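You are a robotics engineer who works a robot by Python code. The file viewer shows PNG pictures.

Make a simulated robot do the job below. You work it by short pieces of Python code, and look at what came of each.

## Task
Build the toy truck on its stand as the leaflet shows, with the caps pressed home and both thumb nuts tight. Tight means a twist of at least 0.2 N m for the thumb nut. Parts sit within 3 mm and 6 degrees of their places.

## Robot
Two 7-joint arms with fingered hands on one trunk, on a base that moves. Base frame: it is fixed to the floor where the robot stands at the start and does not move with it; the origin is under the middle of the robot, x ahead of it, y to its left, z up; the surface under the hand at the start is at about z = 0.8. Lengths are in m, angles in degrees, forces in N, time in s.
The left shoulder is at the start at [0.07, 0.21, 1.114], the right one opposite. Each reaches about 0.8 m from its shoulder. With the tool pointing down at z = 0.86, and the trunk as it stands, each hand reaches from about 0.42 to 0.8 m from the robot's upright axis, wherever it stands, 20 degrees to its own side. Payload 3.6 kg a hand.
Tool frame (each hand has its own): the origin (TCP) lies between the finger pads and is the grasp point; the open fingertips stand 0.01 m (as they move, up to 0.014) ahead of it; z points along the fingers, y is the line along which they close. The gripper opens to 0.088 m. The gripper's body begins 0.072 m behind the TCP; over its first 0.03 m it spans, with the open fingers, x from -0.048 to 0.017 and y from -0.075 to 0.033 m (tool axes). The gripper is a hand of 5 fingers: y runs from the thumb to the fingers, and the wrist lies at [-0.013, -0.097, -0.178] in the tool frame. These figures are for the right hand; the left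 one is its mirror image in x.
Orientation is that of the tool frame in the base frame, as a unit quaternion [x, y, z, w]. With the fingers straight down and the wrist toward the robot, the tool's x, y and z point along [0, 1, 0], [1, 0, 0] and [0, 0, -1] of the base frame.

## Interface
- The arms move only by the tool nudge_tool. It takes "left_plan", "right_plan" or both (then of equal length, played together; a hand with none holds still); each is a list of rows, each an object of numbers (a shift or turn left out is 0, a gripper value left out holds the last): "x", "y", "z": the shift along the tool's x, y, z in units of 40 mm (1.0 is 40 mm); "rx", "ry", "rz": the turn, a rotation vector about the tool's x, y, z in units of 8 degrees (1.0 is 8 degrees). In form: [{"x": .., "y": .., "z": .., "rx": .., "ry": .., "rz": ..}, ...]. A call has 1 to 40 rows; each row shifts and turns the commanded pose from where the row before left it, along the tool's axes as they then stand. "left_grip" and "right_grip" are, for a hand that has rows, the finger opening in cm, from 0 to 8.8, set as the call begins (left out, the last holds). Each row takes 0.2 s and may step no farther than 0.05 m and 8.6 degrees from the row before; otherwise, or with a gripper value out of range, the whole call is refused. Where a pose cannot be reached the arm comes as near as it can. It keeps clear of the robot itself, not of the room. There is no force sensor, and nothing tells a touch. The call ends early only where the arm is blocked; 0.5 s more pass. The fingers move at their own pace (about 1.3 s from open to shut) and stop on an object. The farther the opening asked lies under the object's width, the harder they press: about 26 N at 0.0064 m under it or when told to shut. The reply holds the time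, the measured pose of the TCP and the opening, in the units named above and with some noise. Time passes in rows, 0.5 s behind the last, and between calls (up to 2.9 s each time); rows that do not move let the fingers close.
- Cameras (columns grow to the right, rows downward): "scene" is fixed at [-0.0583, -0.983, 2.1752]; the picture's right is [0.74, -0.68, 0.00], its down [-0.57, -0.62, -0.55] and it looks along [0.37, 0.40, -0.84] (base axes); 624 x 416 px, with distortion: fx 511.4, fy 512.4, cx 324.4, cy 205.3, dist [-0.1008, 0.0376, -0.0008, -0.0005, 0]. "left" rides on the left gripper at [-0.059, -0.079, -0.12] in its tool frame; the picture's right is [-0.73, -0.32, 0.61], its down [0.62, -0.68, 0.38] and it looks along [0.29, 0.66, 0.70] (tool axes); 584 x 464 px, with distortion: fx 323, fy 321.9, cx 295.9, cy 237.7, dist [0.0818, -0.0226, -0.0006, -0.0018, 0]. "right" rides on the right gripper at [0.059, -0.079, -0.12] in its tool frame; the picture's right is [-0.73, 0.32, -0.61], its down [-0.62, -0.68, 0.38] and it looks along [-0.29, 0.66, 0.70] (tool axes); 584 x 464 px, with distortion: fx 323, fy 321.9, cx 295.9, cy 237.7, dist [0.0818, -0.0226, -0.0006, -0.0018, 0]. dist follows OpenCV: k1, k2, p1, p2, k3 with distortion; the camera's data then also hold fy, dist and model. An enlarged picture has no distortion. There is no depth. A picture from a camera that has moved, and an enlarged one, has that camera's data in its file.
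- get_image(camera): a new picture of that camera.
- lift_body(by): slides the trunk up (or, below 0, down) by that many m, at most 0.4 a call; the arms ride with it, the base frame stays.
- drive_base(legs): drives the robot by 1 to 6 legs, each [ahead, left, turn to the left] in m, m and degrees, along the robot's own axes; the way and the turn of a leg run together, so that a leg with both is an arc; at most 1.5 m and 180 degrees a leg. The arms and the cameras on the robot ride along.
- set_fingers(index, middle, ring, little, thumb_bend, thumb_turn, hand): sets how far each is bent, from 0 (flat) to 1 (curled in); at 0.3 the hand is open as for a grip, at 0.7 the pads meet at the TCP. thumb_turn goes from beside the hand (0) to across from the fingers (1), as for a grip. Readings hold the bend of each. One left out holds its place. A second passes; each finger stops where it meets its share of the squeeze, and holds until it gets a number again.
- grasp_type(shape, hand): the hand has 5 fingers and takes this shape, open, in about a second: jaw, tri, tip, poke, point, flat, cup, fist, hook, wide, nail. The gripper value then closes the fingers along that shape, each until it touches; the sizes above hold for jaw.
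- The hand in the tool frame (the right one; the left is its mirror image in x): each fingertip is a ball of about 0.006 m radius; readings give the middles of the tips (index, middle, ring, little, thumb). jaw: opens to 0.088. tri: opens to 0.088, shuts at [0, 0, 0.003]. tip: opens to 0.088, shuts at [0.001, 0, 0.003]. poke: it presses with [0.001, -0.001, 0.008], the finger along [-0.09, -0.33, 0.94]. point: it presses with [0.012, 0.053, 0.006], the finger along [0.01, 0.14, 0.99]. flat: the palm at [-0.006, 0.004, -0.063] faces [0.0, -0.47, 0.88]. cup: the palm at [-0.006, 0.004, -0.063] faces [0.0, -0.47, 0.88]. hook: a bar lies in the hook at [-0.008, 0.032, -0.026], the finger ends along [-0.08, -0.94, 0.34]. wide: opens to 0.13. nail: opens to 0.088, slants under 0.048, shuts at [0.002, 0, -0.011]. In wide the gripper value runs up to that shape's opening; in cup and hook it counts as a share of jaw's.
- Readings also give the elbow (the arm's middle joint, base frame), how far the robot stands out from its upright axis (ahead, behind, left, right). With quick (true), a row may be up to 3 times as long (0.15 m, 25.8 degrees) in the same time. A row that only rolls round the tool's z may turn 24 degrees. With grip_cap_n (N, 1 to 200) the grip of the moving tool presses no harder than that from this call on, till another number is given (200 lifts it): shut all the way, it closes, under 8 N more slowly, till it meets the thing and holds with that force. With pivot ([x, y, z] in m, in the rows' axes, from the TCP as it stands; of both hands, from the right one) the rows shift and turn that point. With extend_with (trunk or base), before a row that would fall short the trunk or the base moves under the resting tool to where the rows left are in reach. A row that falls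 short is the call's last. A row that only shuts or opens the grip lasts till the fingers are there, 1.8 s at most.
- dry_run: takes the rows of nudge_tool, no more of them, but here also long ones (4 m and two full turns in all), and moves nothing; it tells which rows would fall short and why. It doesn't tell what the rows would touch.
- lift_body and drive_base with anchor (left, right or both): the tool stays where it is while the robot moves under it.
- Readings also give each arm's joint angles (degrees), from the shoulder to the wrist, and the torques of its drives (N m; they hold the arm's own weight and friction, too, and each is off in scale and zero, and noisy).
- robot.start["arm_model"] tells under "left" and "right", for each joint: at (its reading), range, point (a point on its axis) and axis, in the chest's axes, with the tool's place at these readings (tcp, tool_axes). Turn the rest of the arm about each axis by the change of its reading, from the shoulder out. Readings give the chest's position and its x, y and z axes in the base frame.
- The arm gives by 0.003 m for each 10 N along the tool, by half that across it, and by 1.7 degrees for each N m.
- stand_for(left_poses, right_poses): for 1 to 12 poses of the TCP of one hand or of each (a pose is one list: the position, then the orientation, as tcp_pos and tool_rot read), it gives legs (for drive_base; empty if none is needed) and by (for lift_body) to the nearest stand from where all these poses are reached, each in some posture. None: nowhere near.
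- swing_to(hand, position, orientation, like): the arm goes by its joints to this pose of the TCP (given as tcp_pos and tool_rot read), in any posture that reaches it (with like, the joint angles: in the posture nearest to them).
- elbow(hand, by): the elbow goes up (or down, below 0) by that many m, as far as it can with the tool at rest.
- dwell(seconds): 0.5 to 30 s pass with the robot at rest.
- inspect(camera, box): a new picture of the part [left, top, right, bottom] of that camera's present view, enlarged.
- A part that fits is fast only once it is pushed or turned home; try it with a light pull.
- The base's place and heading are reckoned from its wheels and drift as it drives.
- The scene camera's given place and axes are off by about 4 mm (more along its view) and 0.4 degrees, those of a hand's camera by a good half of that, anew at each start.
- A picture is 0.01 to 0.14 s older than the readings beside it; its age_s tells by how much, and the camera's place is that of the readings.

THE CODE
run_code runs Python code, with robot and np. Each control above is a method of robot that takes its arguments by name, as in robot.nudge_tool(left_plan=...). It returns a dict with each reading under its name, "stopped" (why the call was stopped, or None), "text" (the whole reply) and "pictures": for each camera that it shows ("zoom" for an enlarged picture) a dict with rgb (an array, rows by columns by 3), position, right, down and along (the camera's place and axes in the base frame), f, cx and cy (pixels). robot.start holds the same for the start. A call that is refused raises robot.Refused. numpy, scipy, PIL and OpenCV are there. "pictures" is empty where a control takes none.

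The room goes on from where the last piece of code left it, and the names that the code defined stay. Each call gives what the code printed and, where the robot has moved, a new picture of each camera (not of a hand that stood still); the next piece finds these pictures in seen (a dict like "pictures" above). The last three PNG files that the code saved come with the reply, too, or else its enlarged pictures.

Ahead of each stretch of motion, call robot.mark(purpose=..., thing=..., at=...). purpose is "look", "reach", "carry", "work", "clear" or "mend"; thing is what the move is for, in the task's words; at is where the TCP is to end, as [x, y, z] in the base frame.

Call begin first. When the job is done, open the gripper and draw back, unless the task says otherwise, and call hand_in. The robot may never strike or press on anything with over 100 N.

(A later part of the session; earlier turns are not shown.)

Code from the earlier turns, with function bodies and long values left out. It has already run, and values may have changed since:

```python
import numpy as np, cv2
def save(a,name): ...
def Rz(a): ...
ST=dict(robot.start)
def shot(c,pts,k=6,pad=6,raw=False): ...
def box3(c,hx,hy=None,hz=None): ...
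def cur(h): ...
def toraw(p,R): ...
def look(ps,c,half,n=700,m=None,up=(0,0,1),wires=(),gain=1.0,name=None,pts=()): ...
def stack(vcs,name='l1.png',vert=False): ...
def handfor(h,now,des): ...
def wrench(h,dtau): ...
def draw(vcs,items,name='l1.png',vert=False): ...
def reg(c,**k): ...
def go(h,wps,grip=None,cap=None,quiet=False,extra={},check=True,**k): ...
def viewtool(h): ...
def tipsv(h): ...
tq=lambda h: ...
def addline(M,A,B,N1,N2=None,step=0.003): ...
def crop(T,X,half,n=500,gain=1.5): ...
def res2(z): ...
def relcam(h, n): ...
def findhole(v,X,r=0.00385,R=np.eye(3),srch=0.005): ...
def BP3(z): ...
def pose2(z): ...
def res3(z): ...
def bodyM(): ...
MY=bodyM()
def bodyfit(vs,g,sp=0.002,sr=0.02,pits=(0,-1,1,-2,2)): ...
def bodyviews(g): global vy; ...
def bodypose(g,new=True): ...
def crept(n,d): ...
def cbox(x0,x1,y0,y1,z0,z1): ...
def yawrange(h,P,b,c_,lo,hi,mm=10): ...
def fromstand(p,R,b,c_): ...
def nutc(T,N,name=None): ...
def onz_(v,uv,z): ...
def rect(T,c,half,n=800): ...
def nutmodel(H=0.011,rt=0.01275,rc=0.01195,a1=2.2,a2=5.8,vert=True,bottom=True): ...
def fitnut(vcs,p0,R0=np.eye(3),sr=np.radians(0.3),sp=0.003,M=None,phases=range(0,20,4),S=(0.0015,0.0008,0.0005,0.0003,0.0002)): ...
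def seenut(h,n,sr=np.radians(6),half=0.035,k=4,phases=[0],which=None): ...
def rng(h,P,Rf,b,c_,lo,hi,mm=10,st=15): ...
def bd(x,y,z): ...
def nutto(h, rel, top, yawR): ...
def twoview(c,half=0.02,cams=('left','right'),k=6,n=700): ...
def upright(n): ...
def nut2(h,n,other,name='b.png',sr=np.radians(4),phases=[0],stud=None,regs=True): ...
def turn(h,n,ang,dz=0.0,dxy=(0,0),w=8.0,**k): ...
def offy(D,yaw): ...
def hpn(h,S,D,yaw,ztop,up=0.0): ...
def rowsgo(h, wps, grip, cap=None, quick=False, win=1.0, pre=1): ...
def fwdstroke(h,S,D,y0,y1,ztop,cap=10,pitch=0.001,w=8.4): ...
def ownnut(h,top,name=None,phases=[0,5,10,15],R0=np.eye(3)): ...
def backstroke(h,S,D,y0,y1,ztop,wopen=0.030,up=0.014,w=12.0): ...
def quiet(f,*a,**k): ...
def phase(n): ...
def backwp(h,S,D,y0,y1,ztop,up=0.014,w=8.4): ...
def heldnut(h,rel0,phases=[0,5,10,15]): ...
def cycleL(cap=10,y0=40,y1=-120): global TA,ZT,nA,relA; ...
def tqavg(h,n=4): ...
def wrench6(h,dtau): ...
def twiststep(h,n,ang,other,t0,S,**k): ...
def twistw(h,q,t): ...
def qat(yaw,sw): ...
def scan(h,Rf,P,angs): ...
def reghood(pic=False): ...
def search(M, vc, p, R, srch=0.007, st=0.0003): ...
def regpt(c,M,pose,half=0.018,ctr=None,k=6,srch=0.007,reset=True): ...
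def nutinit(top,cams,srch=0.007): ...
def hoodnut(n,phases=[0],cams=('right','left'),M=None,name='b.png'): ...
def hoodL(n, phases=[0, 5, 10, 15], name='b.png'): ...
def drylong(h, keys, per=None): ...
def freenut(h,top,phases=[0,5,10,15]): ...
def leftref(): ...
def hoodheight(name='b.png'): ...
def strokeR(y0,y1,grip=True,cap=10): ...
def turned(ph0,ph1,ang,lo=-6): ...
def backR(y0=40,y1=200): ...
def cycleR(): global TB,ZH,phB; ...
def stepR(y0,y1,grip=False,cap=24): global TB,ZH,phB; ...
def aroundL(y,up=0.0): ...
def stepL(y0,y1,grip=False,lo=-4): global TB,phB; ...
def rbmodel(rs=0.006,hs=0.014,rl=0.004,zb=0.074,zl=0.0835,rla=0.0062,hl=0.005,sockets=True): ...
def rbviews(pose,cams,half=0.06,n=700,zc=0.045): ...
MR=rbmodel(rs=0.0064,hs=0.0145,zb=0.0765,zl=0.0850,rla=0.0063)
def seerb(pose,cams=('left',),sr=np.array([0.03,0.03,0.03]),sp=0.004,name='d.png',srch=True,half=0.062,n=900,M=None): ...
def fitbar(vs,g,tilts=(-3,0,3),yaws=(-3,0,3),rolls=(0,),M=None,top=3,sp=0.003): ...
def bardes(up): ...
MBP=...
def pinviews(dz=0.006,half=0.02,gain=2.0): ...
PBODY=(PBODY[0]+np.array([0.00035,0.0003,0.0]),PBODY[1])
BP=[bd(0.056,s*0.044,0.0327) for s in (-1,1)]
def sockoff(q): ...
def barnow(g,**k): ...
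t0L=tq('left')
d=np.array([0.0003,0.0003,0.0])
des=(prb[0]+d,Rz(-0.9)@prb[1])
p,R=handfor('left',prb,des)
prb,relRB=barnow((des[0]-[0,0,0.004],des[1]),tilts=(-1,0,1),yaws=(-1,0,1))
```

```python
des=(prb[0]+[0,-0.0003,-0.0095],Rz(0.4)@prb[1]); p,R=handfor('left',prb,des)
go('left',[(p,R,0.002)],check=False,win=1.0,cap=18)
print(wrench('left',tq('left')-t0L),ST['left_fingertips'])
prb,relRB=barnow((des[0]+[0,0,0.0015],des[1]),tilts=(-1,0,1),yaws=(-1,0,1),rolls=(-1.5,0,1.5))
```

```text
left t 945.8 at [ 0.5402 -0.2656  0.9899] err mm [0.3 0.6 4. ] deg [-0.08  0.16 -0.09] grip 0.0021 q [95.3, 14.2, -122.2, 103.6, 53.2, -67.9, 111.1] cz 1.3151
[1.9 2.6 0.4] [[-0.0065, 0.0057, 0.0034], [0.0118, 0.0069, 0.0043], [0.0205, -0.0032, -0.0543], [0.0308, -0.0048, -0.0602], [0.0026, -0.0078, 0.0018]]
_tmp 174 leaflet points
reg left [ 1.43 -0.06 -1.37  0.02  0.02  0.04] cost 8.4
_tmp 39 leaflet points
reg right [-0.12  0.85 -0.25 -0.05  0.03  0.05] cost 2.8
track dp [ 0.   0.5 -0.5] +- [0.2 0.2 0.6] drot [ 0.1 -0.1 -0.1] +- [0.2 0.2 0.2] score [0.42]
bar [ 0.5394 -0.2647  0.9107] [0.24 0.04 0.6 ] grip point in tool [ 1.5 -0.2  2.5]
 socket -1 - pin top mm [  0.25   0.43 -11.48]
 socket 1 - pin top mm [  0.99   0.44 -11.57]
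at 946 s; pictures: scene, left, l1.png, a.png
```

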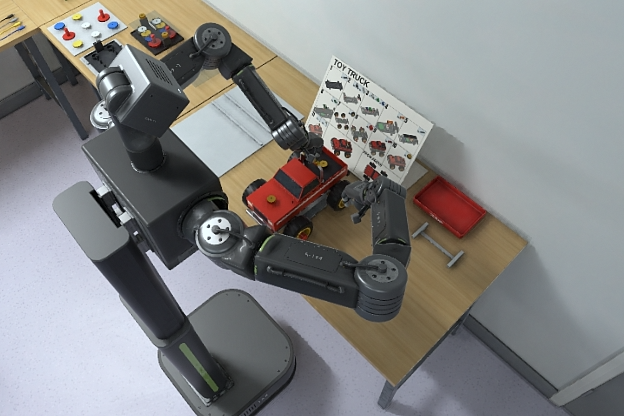

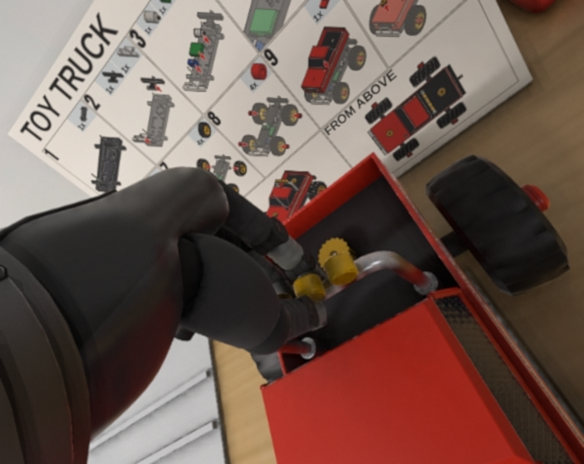

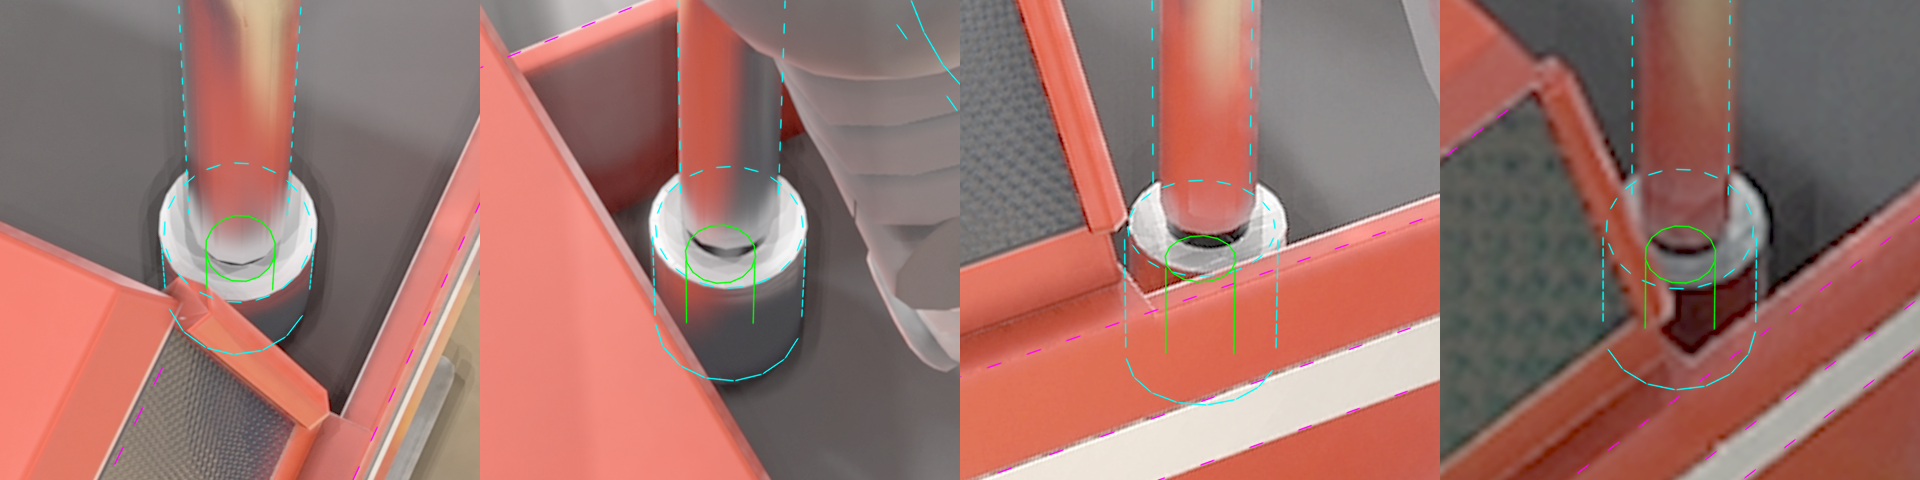

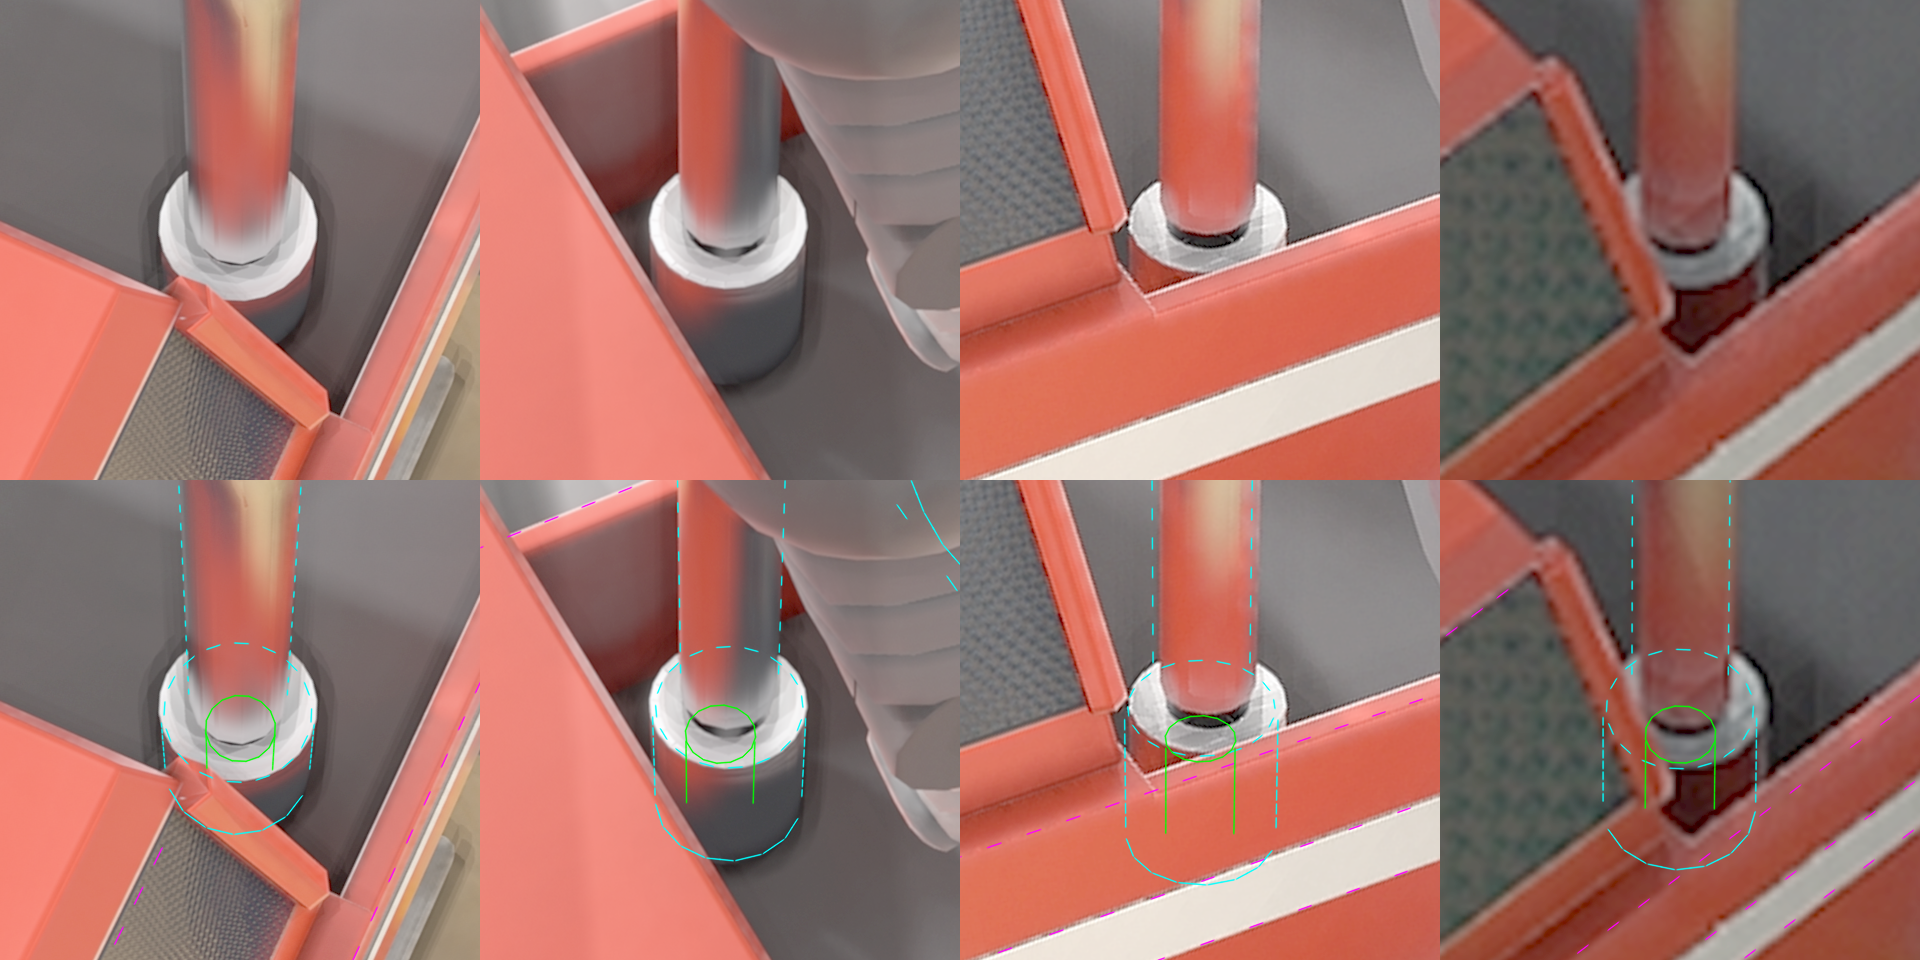

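```python
t1=tq('left'); pseat=cur('left')[0].copy()
for dz in (0.004,0.004):
    p,R=cur('left'); go('left',[(p-[0,0,dz],R,0.002)],check=False,win=1.0,quiet=True)
    F=wrench('left',tq('left')-t0L); print('F',F,ST['left_fingertips'][0],ST['left_fingertips'][1],ST['left_fingertips'][4])
    prb,relRB=barnow(prb,tilts=(-1,0,1),yaws=(0,),rolls=(-1,0,1))
    if F[2]<-14: break
```

```text
F [ 2.5 -0.4 -2.8] [-0.006, 0.0036, 0.0025] [0.0065, 0.0055, 0.0014] [0.0006, -0.0092, 0.0018]
_tmp 173 leaflet points
reg left [ 1.76  0.66 -1.16 -0.02  0.02  0.11] cost 11.5
_tmp 39 leaflet points
reg right [ 0.74  0.61  0.05 -0.06  0.05 -0.01] cost 3.1
track dp [0.1 0.2 0.3] +- [0.2 0.2 0.5] drot [-0.1 -0.2 -0. ] +- [0.2 0.2 0.2] score [0.42]
bar [ 0.5394 -0.2649  0.9108] [ 0.17 -0.2   0.57] grip point in tool [ 0.4 -0.9  0.2]
 socket -1 - pin top mm [  0.22   0.23 -11.37]
 socket 1 - pin top mm [  1.     0.24 -11.57]
F [ 6.3 -0.1  0.1] [-0.0062, 0.0025, 0.0028] [0.007, 0.0036, 0.0012] [-0.0003, -0.0058, 0.0005]
_tmp 175 leaflet points
reg left [ 1.68 -0.07 -1.16  0.02  0.06  0.03] cost 8.8
_tmp 38 leaflet points
reg right [ 0.83  0.67  0.08 -0.07  0.06 -0.01] cost 3.7
track dp [-0.9 -0.4  0.5] +- [0.3 0.2 0.6] drot [-0.6  0.4  0.1] +- [0.2 0.2 0.2] score [0.41]
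bar [ 0.5399 -0.2646  0.9113] [ 0.58 -0.75  0.72] grip point in tool [ 0.3 -0.7 -6.2]
 socket -1 - pin top mm [  0.79   0.49 -11.2 ]
 socket 1 - pin top mm [  1.33   0.5  -10.77]
at 948 s; pictures: scene, left, l1.png, a.png
```

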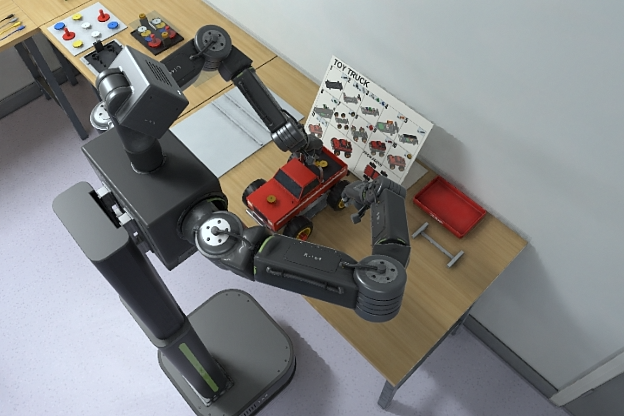

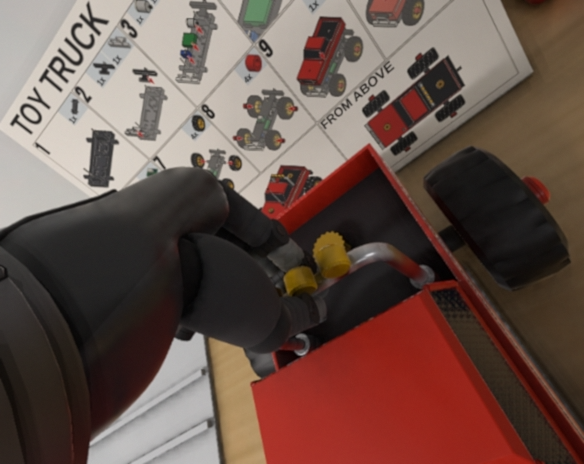

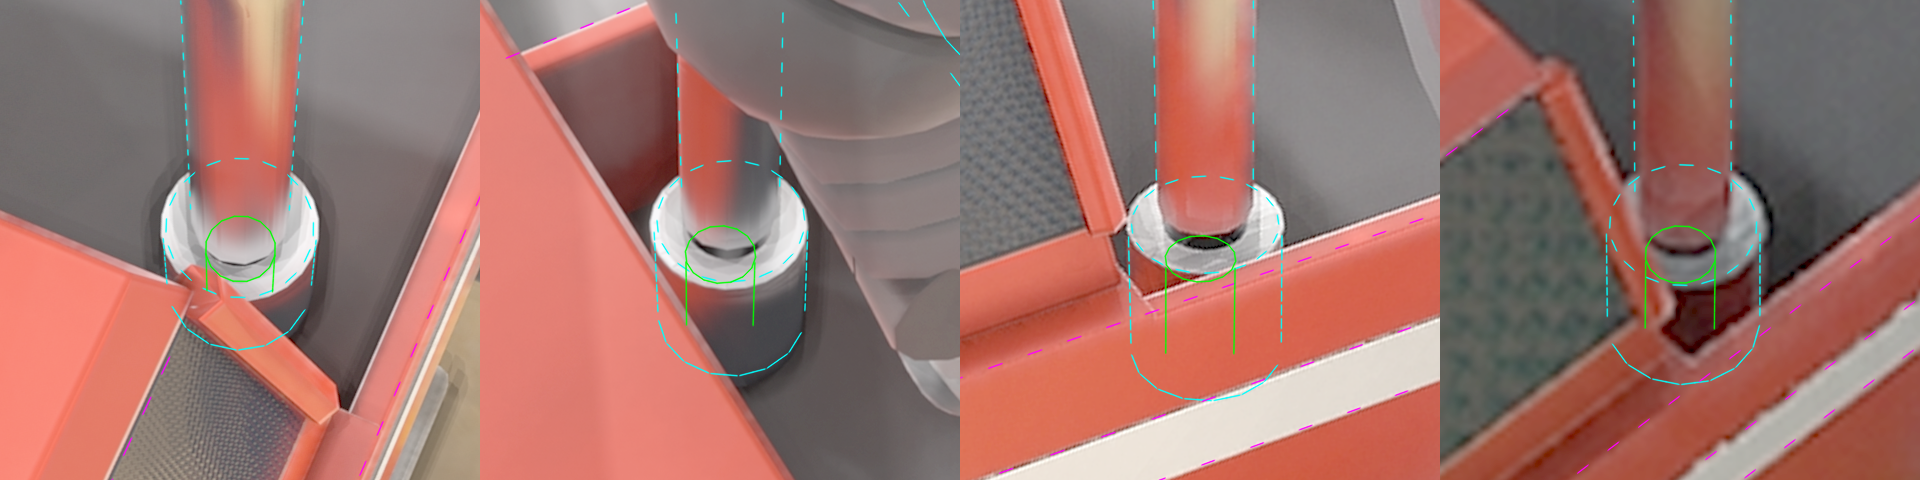

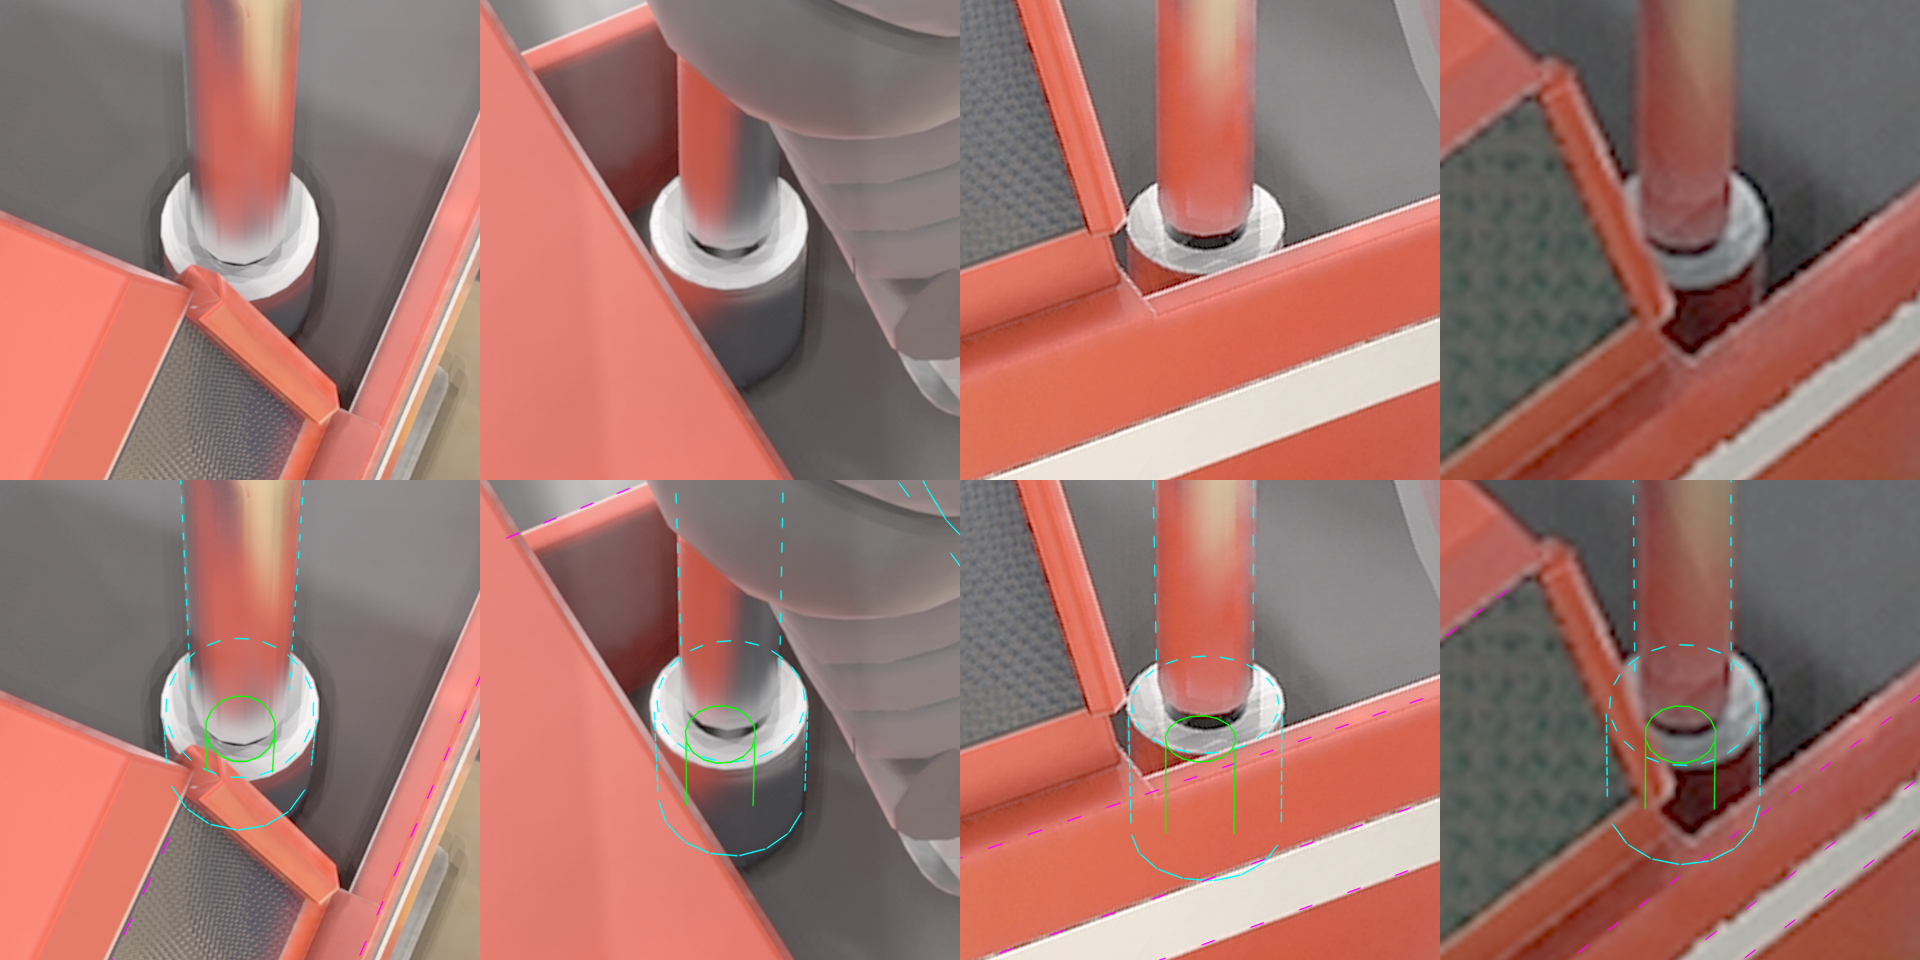

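```python
c=bd(0.052,0,0.092); vs=[look(shot(h,box3(c,0.04,0.05,0.035),k=6),c,0.04,800,gain=1.5) for h in ('right','scene')]
stack(vs,'a.png'); print(tipsv('left').round(4),bd(0.032,0,0.087),bd(0.041,0,0.046))
print([ (np.round(w[0]*1e3,1).tolist(),np.round(w[-1]*1e3,1).tolist()) for w in MY.W if max(w[0][2],w[-1][2])>0.06])
```

```text
[[ 0.542  -0.2712  0.9783]
 [ 0.5416 -0.258   0.9802]
 [ 0.5382 -0.2466  1.0365]
 [ 0.5358 -0.2367  1.0428]
 [ 0.5333 -0.2665  0.9815]] [ 0.515  -0.2659  0.9766] [ 0.5238 -0.2655  0.9356]
[([-23.5, -49.8, 82.0], [35.0, -49.8, 82.0]), ([-23.5, 49.8, 82.0], [35.0, 49.8, 82.0]), ([-23.5, -48.0, 82.0], [-23.5, 48.0, 82.0]), ([35.0, -48.0, 82.0], [35.0, 48.0, 82.0])]
at 948 s; pictures: a.png
```

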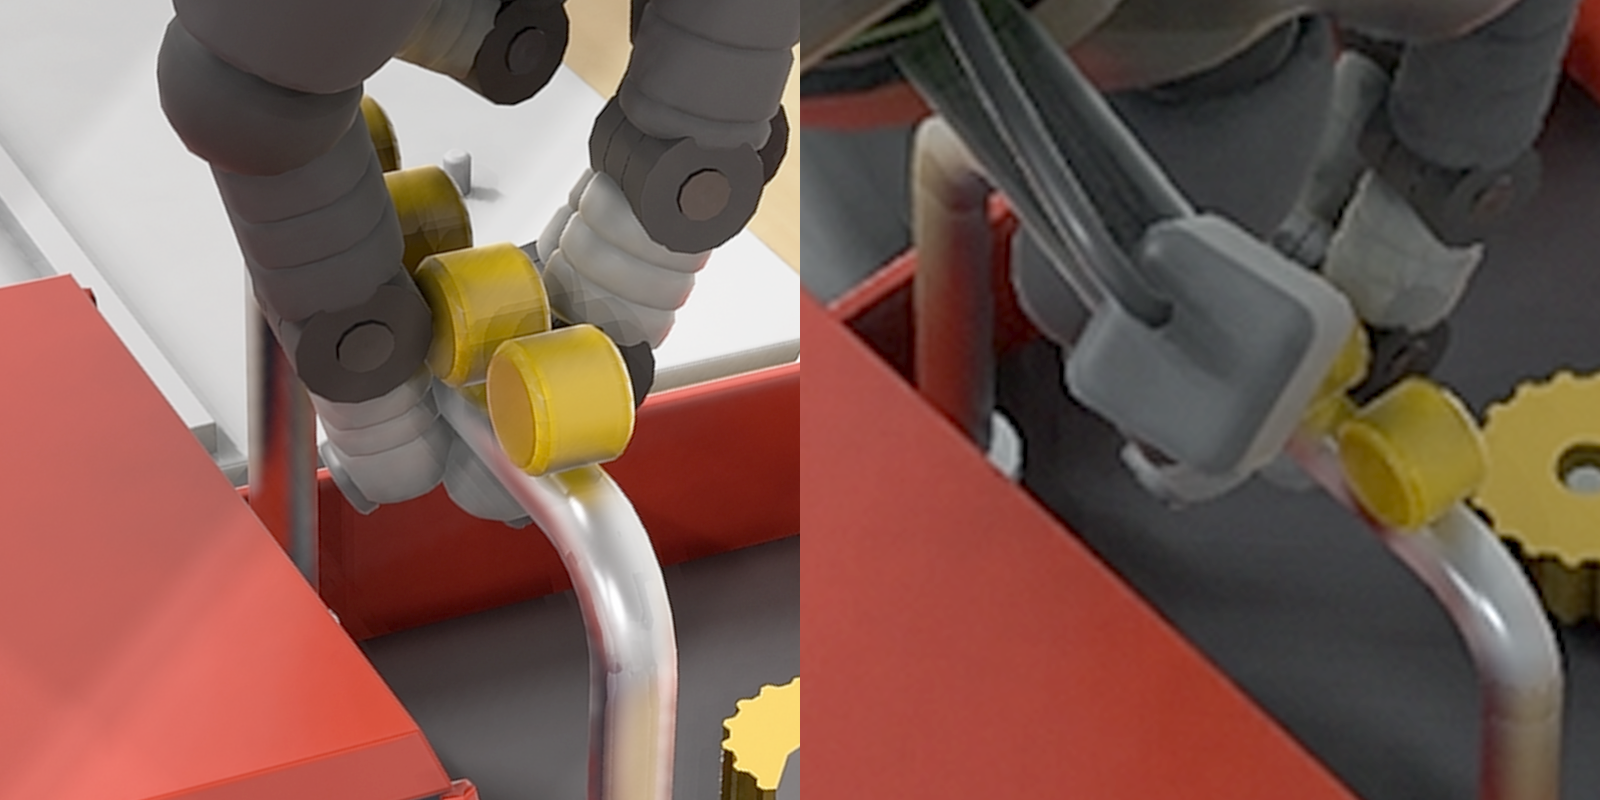

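```python
p,R=cur('left'); T=tipsv('left'); ztip=T[[0,1],2].mean()-0.001
lamp=prb[0]+prb[1]@np.array([0,0,0.0913]); up=lamp[2]+0.006+0.004-ztip; print(up)
rowsgo('left',[(p+[0.0005,0,0.012],R,0.006),(p+[0,0,up],R,0.008)],0.016,cap=10)
print(wrench('left',tq('left')-t0L),ST['left_fingertips'])
prb,relRB=barnow(prb,tilts=(-2,0,2),yaws=(0,),rolls=(0,))
```

```text
0.03431638367787071
left t 950.6 at [ 0.54   -0.2637  1.0136] err mm [0.1 2.5 1.3] deg [-0.23  0.15  0.08] grip 0.0162 q [98.3, 15.7, -120.2, 106.0, 56.1, -69.6, 109.4] cz 1.3131
[-1.   0.6  2. ] [[-0.0073, 0.0133, 0.0041], [0.0069, 0.0144, 0.0028], [0.0207, -0.0063, -0.0471], [0.0312, -0.0072, -0.0522], [-0.0003, -0.0151, 0.0015]]
_tmp 181 leaflet points
reg left [ 1.23 -1.13 -0.43  0.07  0.03  0.02] cost 7.6
_tmp 39 leaflet points
reg right [ 0.28  0.54  0.07 -0.02  0.05  0.04] cost 2.2
track dp [-0.1 -0.4 -0.9] +- [0.2 0.2 0.5] drot [-0.4  0.8 -0.2] +- [0.1 0.2 0.2] score [0.5]
bar [ 0.5391 -0.2646  0.9105] [0.22 0.04 0.48] grip point in tool [-0.8  1.1 27.5]
 socket -1 - pin top mm [ -0.11   0.48 -11.65]
 socket 1 - pin top mm [  0.82   0.5  -11.77]
at 951 s; pictures: scene, left, l1.png, a.png
```

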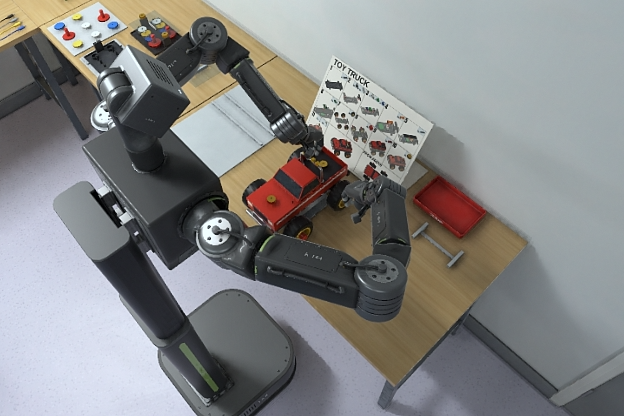

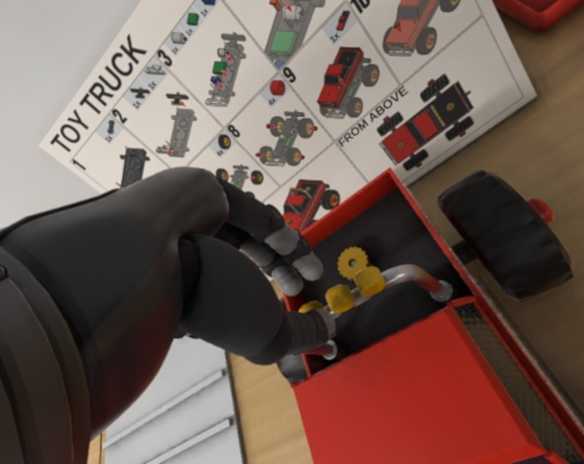

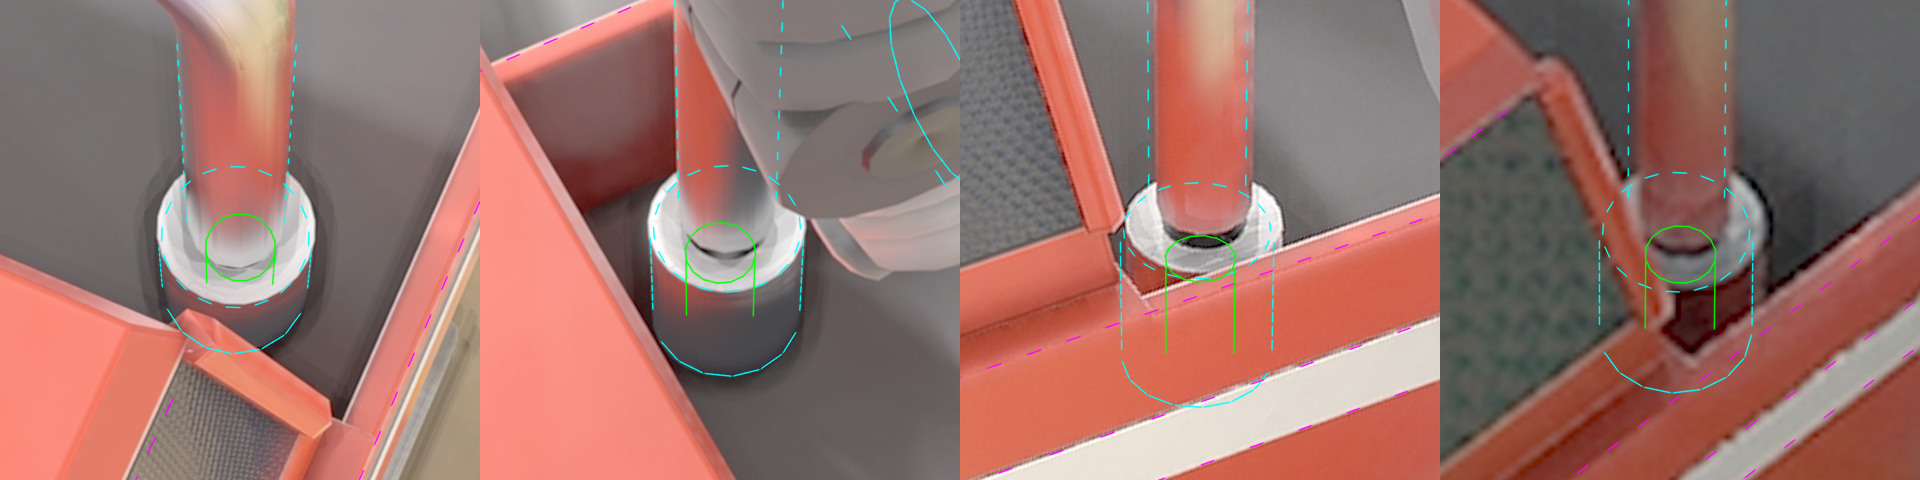

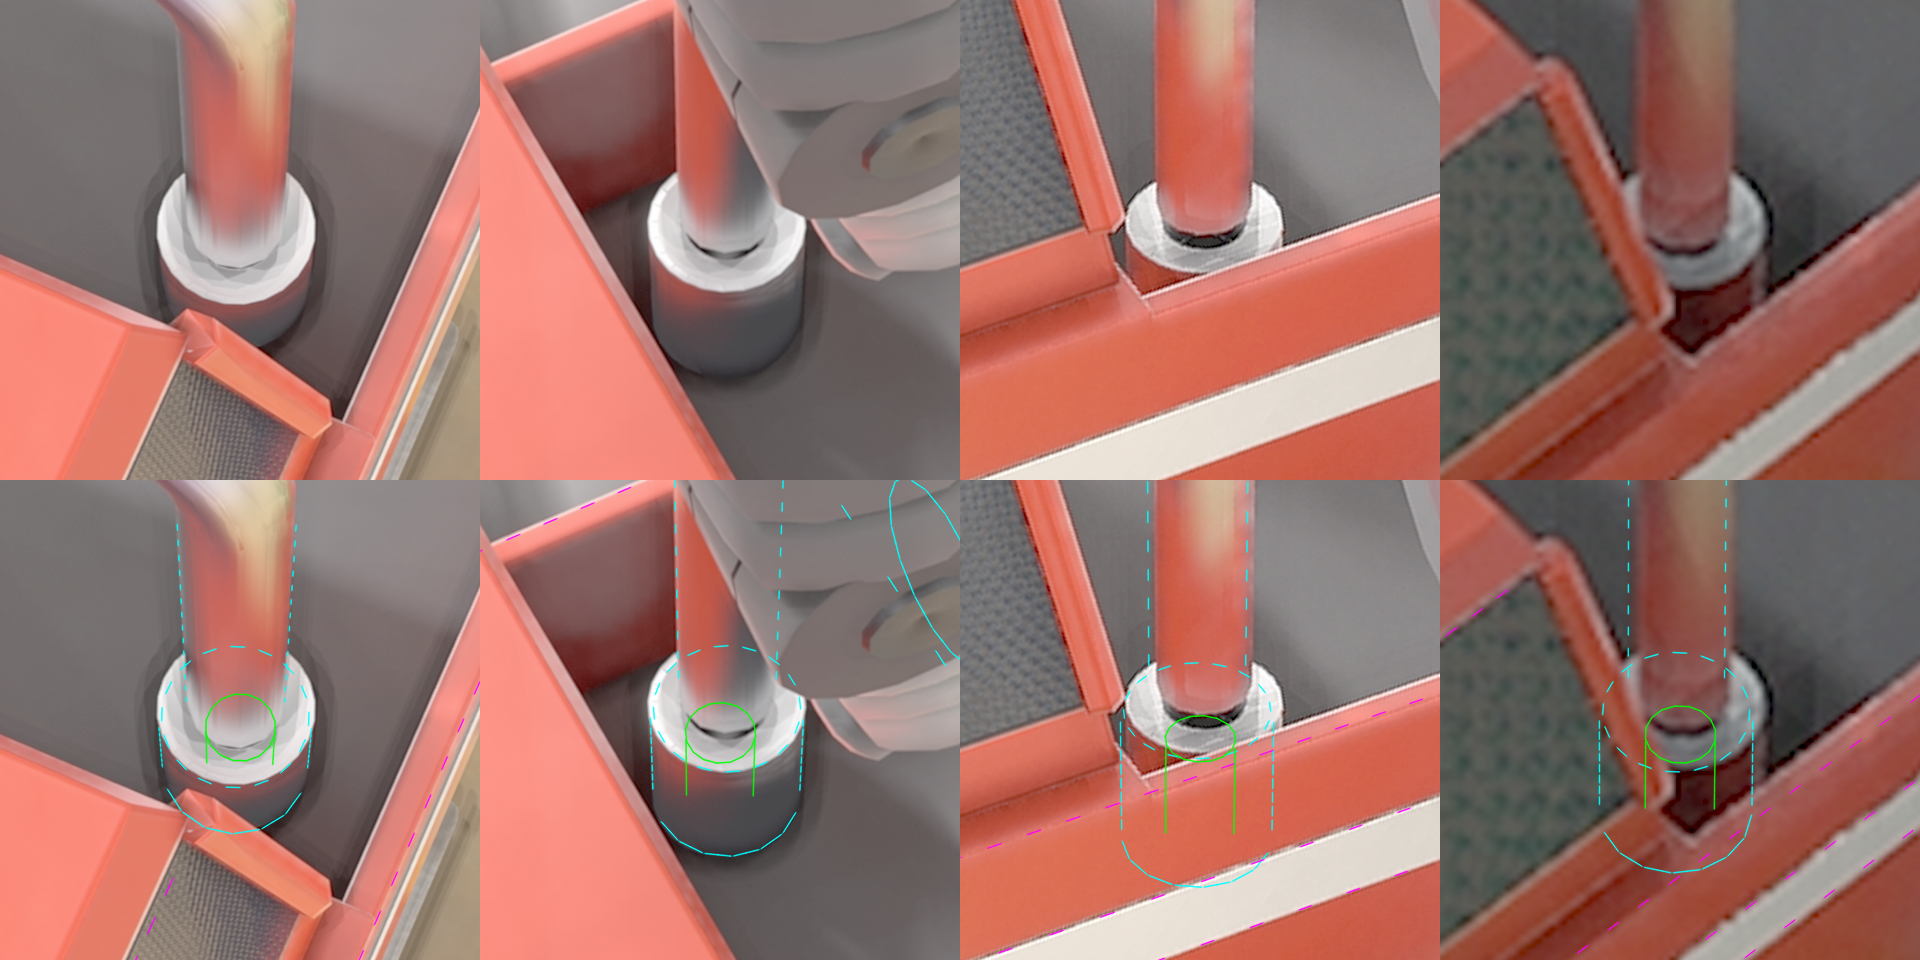

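```python
p,R=cur('left'); t1=tq('left')
lampT=prb[0]+prb[1]@np.array([0,0,0.0913]); ballT=np.array([-0.001,0.0075,0.0042])
pp=lampT+[0,0,0.0055]-R@ballT+(p-viewtool('left')); print((pp-p)*1e3)
rowsgo('left',[(pp+[0,0,0.003],R,0.004),(pp-[0,0,0.005],R,0.002)],0.002,cap=10)
for i in range(3):
    F=wrench('left',tq('left')-t1); print('F',F,ST['left_fingertips'][0],ST['left_fingertips'][1])
    if F[2]<-14 or i==2: break
    p,R=cur('left'); go('left',[(p-[0,0,0.003],R,0.002)],check=False,win=1.0,quiet=True)
c=bd(0.056,0,0.1); vs=[look(shot(h,box3(c,0.04,0.05,0.035),k=6),c,0.04,800,gain=1.5) for h in ('right','left')]; stack(vs,'b.png')
prb,relRB=barnow(prb,tilts=(-2,0,2),yaws=(0,),rolls=(0,))
```

```text
[-8.4927 -0.2363 -2.3268]
left t 953.4 at [ 0.5337 -0.2646  1.0121] err mm [2.3 1.9 7.2] deg [-0.35 -0.51  0.24] grip 0.0025 q [99.1, 15.3, -120.9, 107.5, 55.8, -69.7, 111.5] cz 1.3112
F [ -1.3  -2.8 -19.8] [-0.0077, 0.0045, 0.0026] [0.007, 0.0055, 0.0034]
_tmp 177 leaflet points
reg left [ 1.7  -0.05 -0.61  0.01  0.06  0.1 ] cost 8.9
_tmp 39 leaflet points
reg right [ 0.32  0.59  0.14 -0.03  0.04  0.04] cost 2.4
track dp [-1.2 -0.1 -0.3] +- [0.2 0.2 0.6] drot [0.2 1.5 0.2] +- [0.2 0.2 0.2] score [0.48]
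bar [ 0.5396 -0.2646  0.9103] [ 0.43 -0.5   0.67] grip point in tool [-1.1  8.  25.3]
 socket -1 - pin top mm [  0.53   0.5  -12.1 ]
 socket 1 - pin top mm [  1.15   0.51 -11.89]
at 953 s; pictures: scene, left, b.png, l1.png, a.png
```

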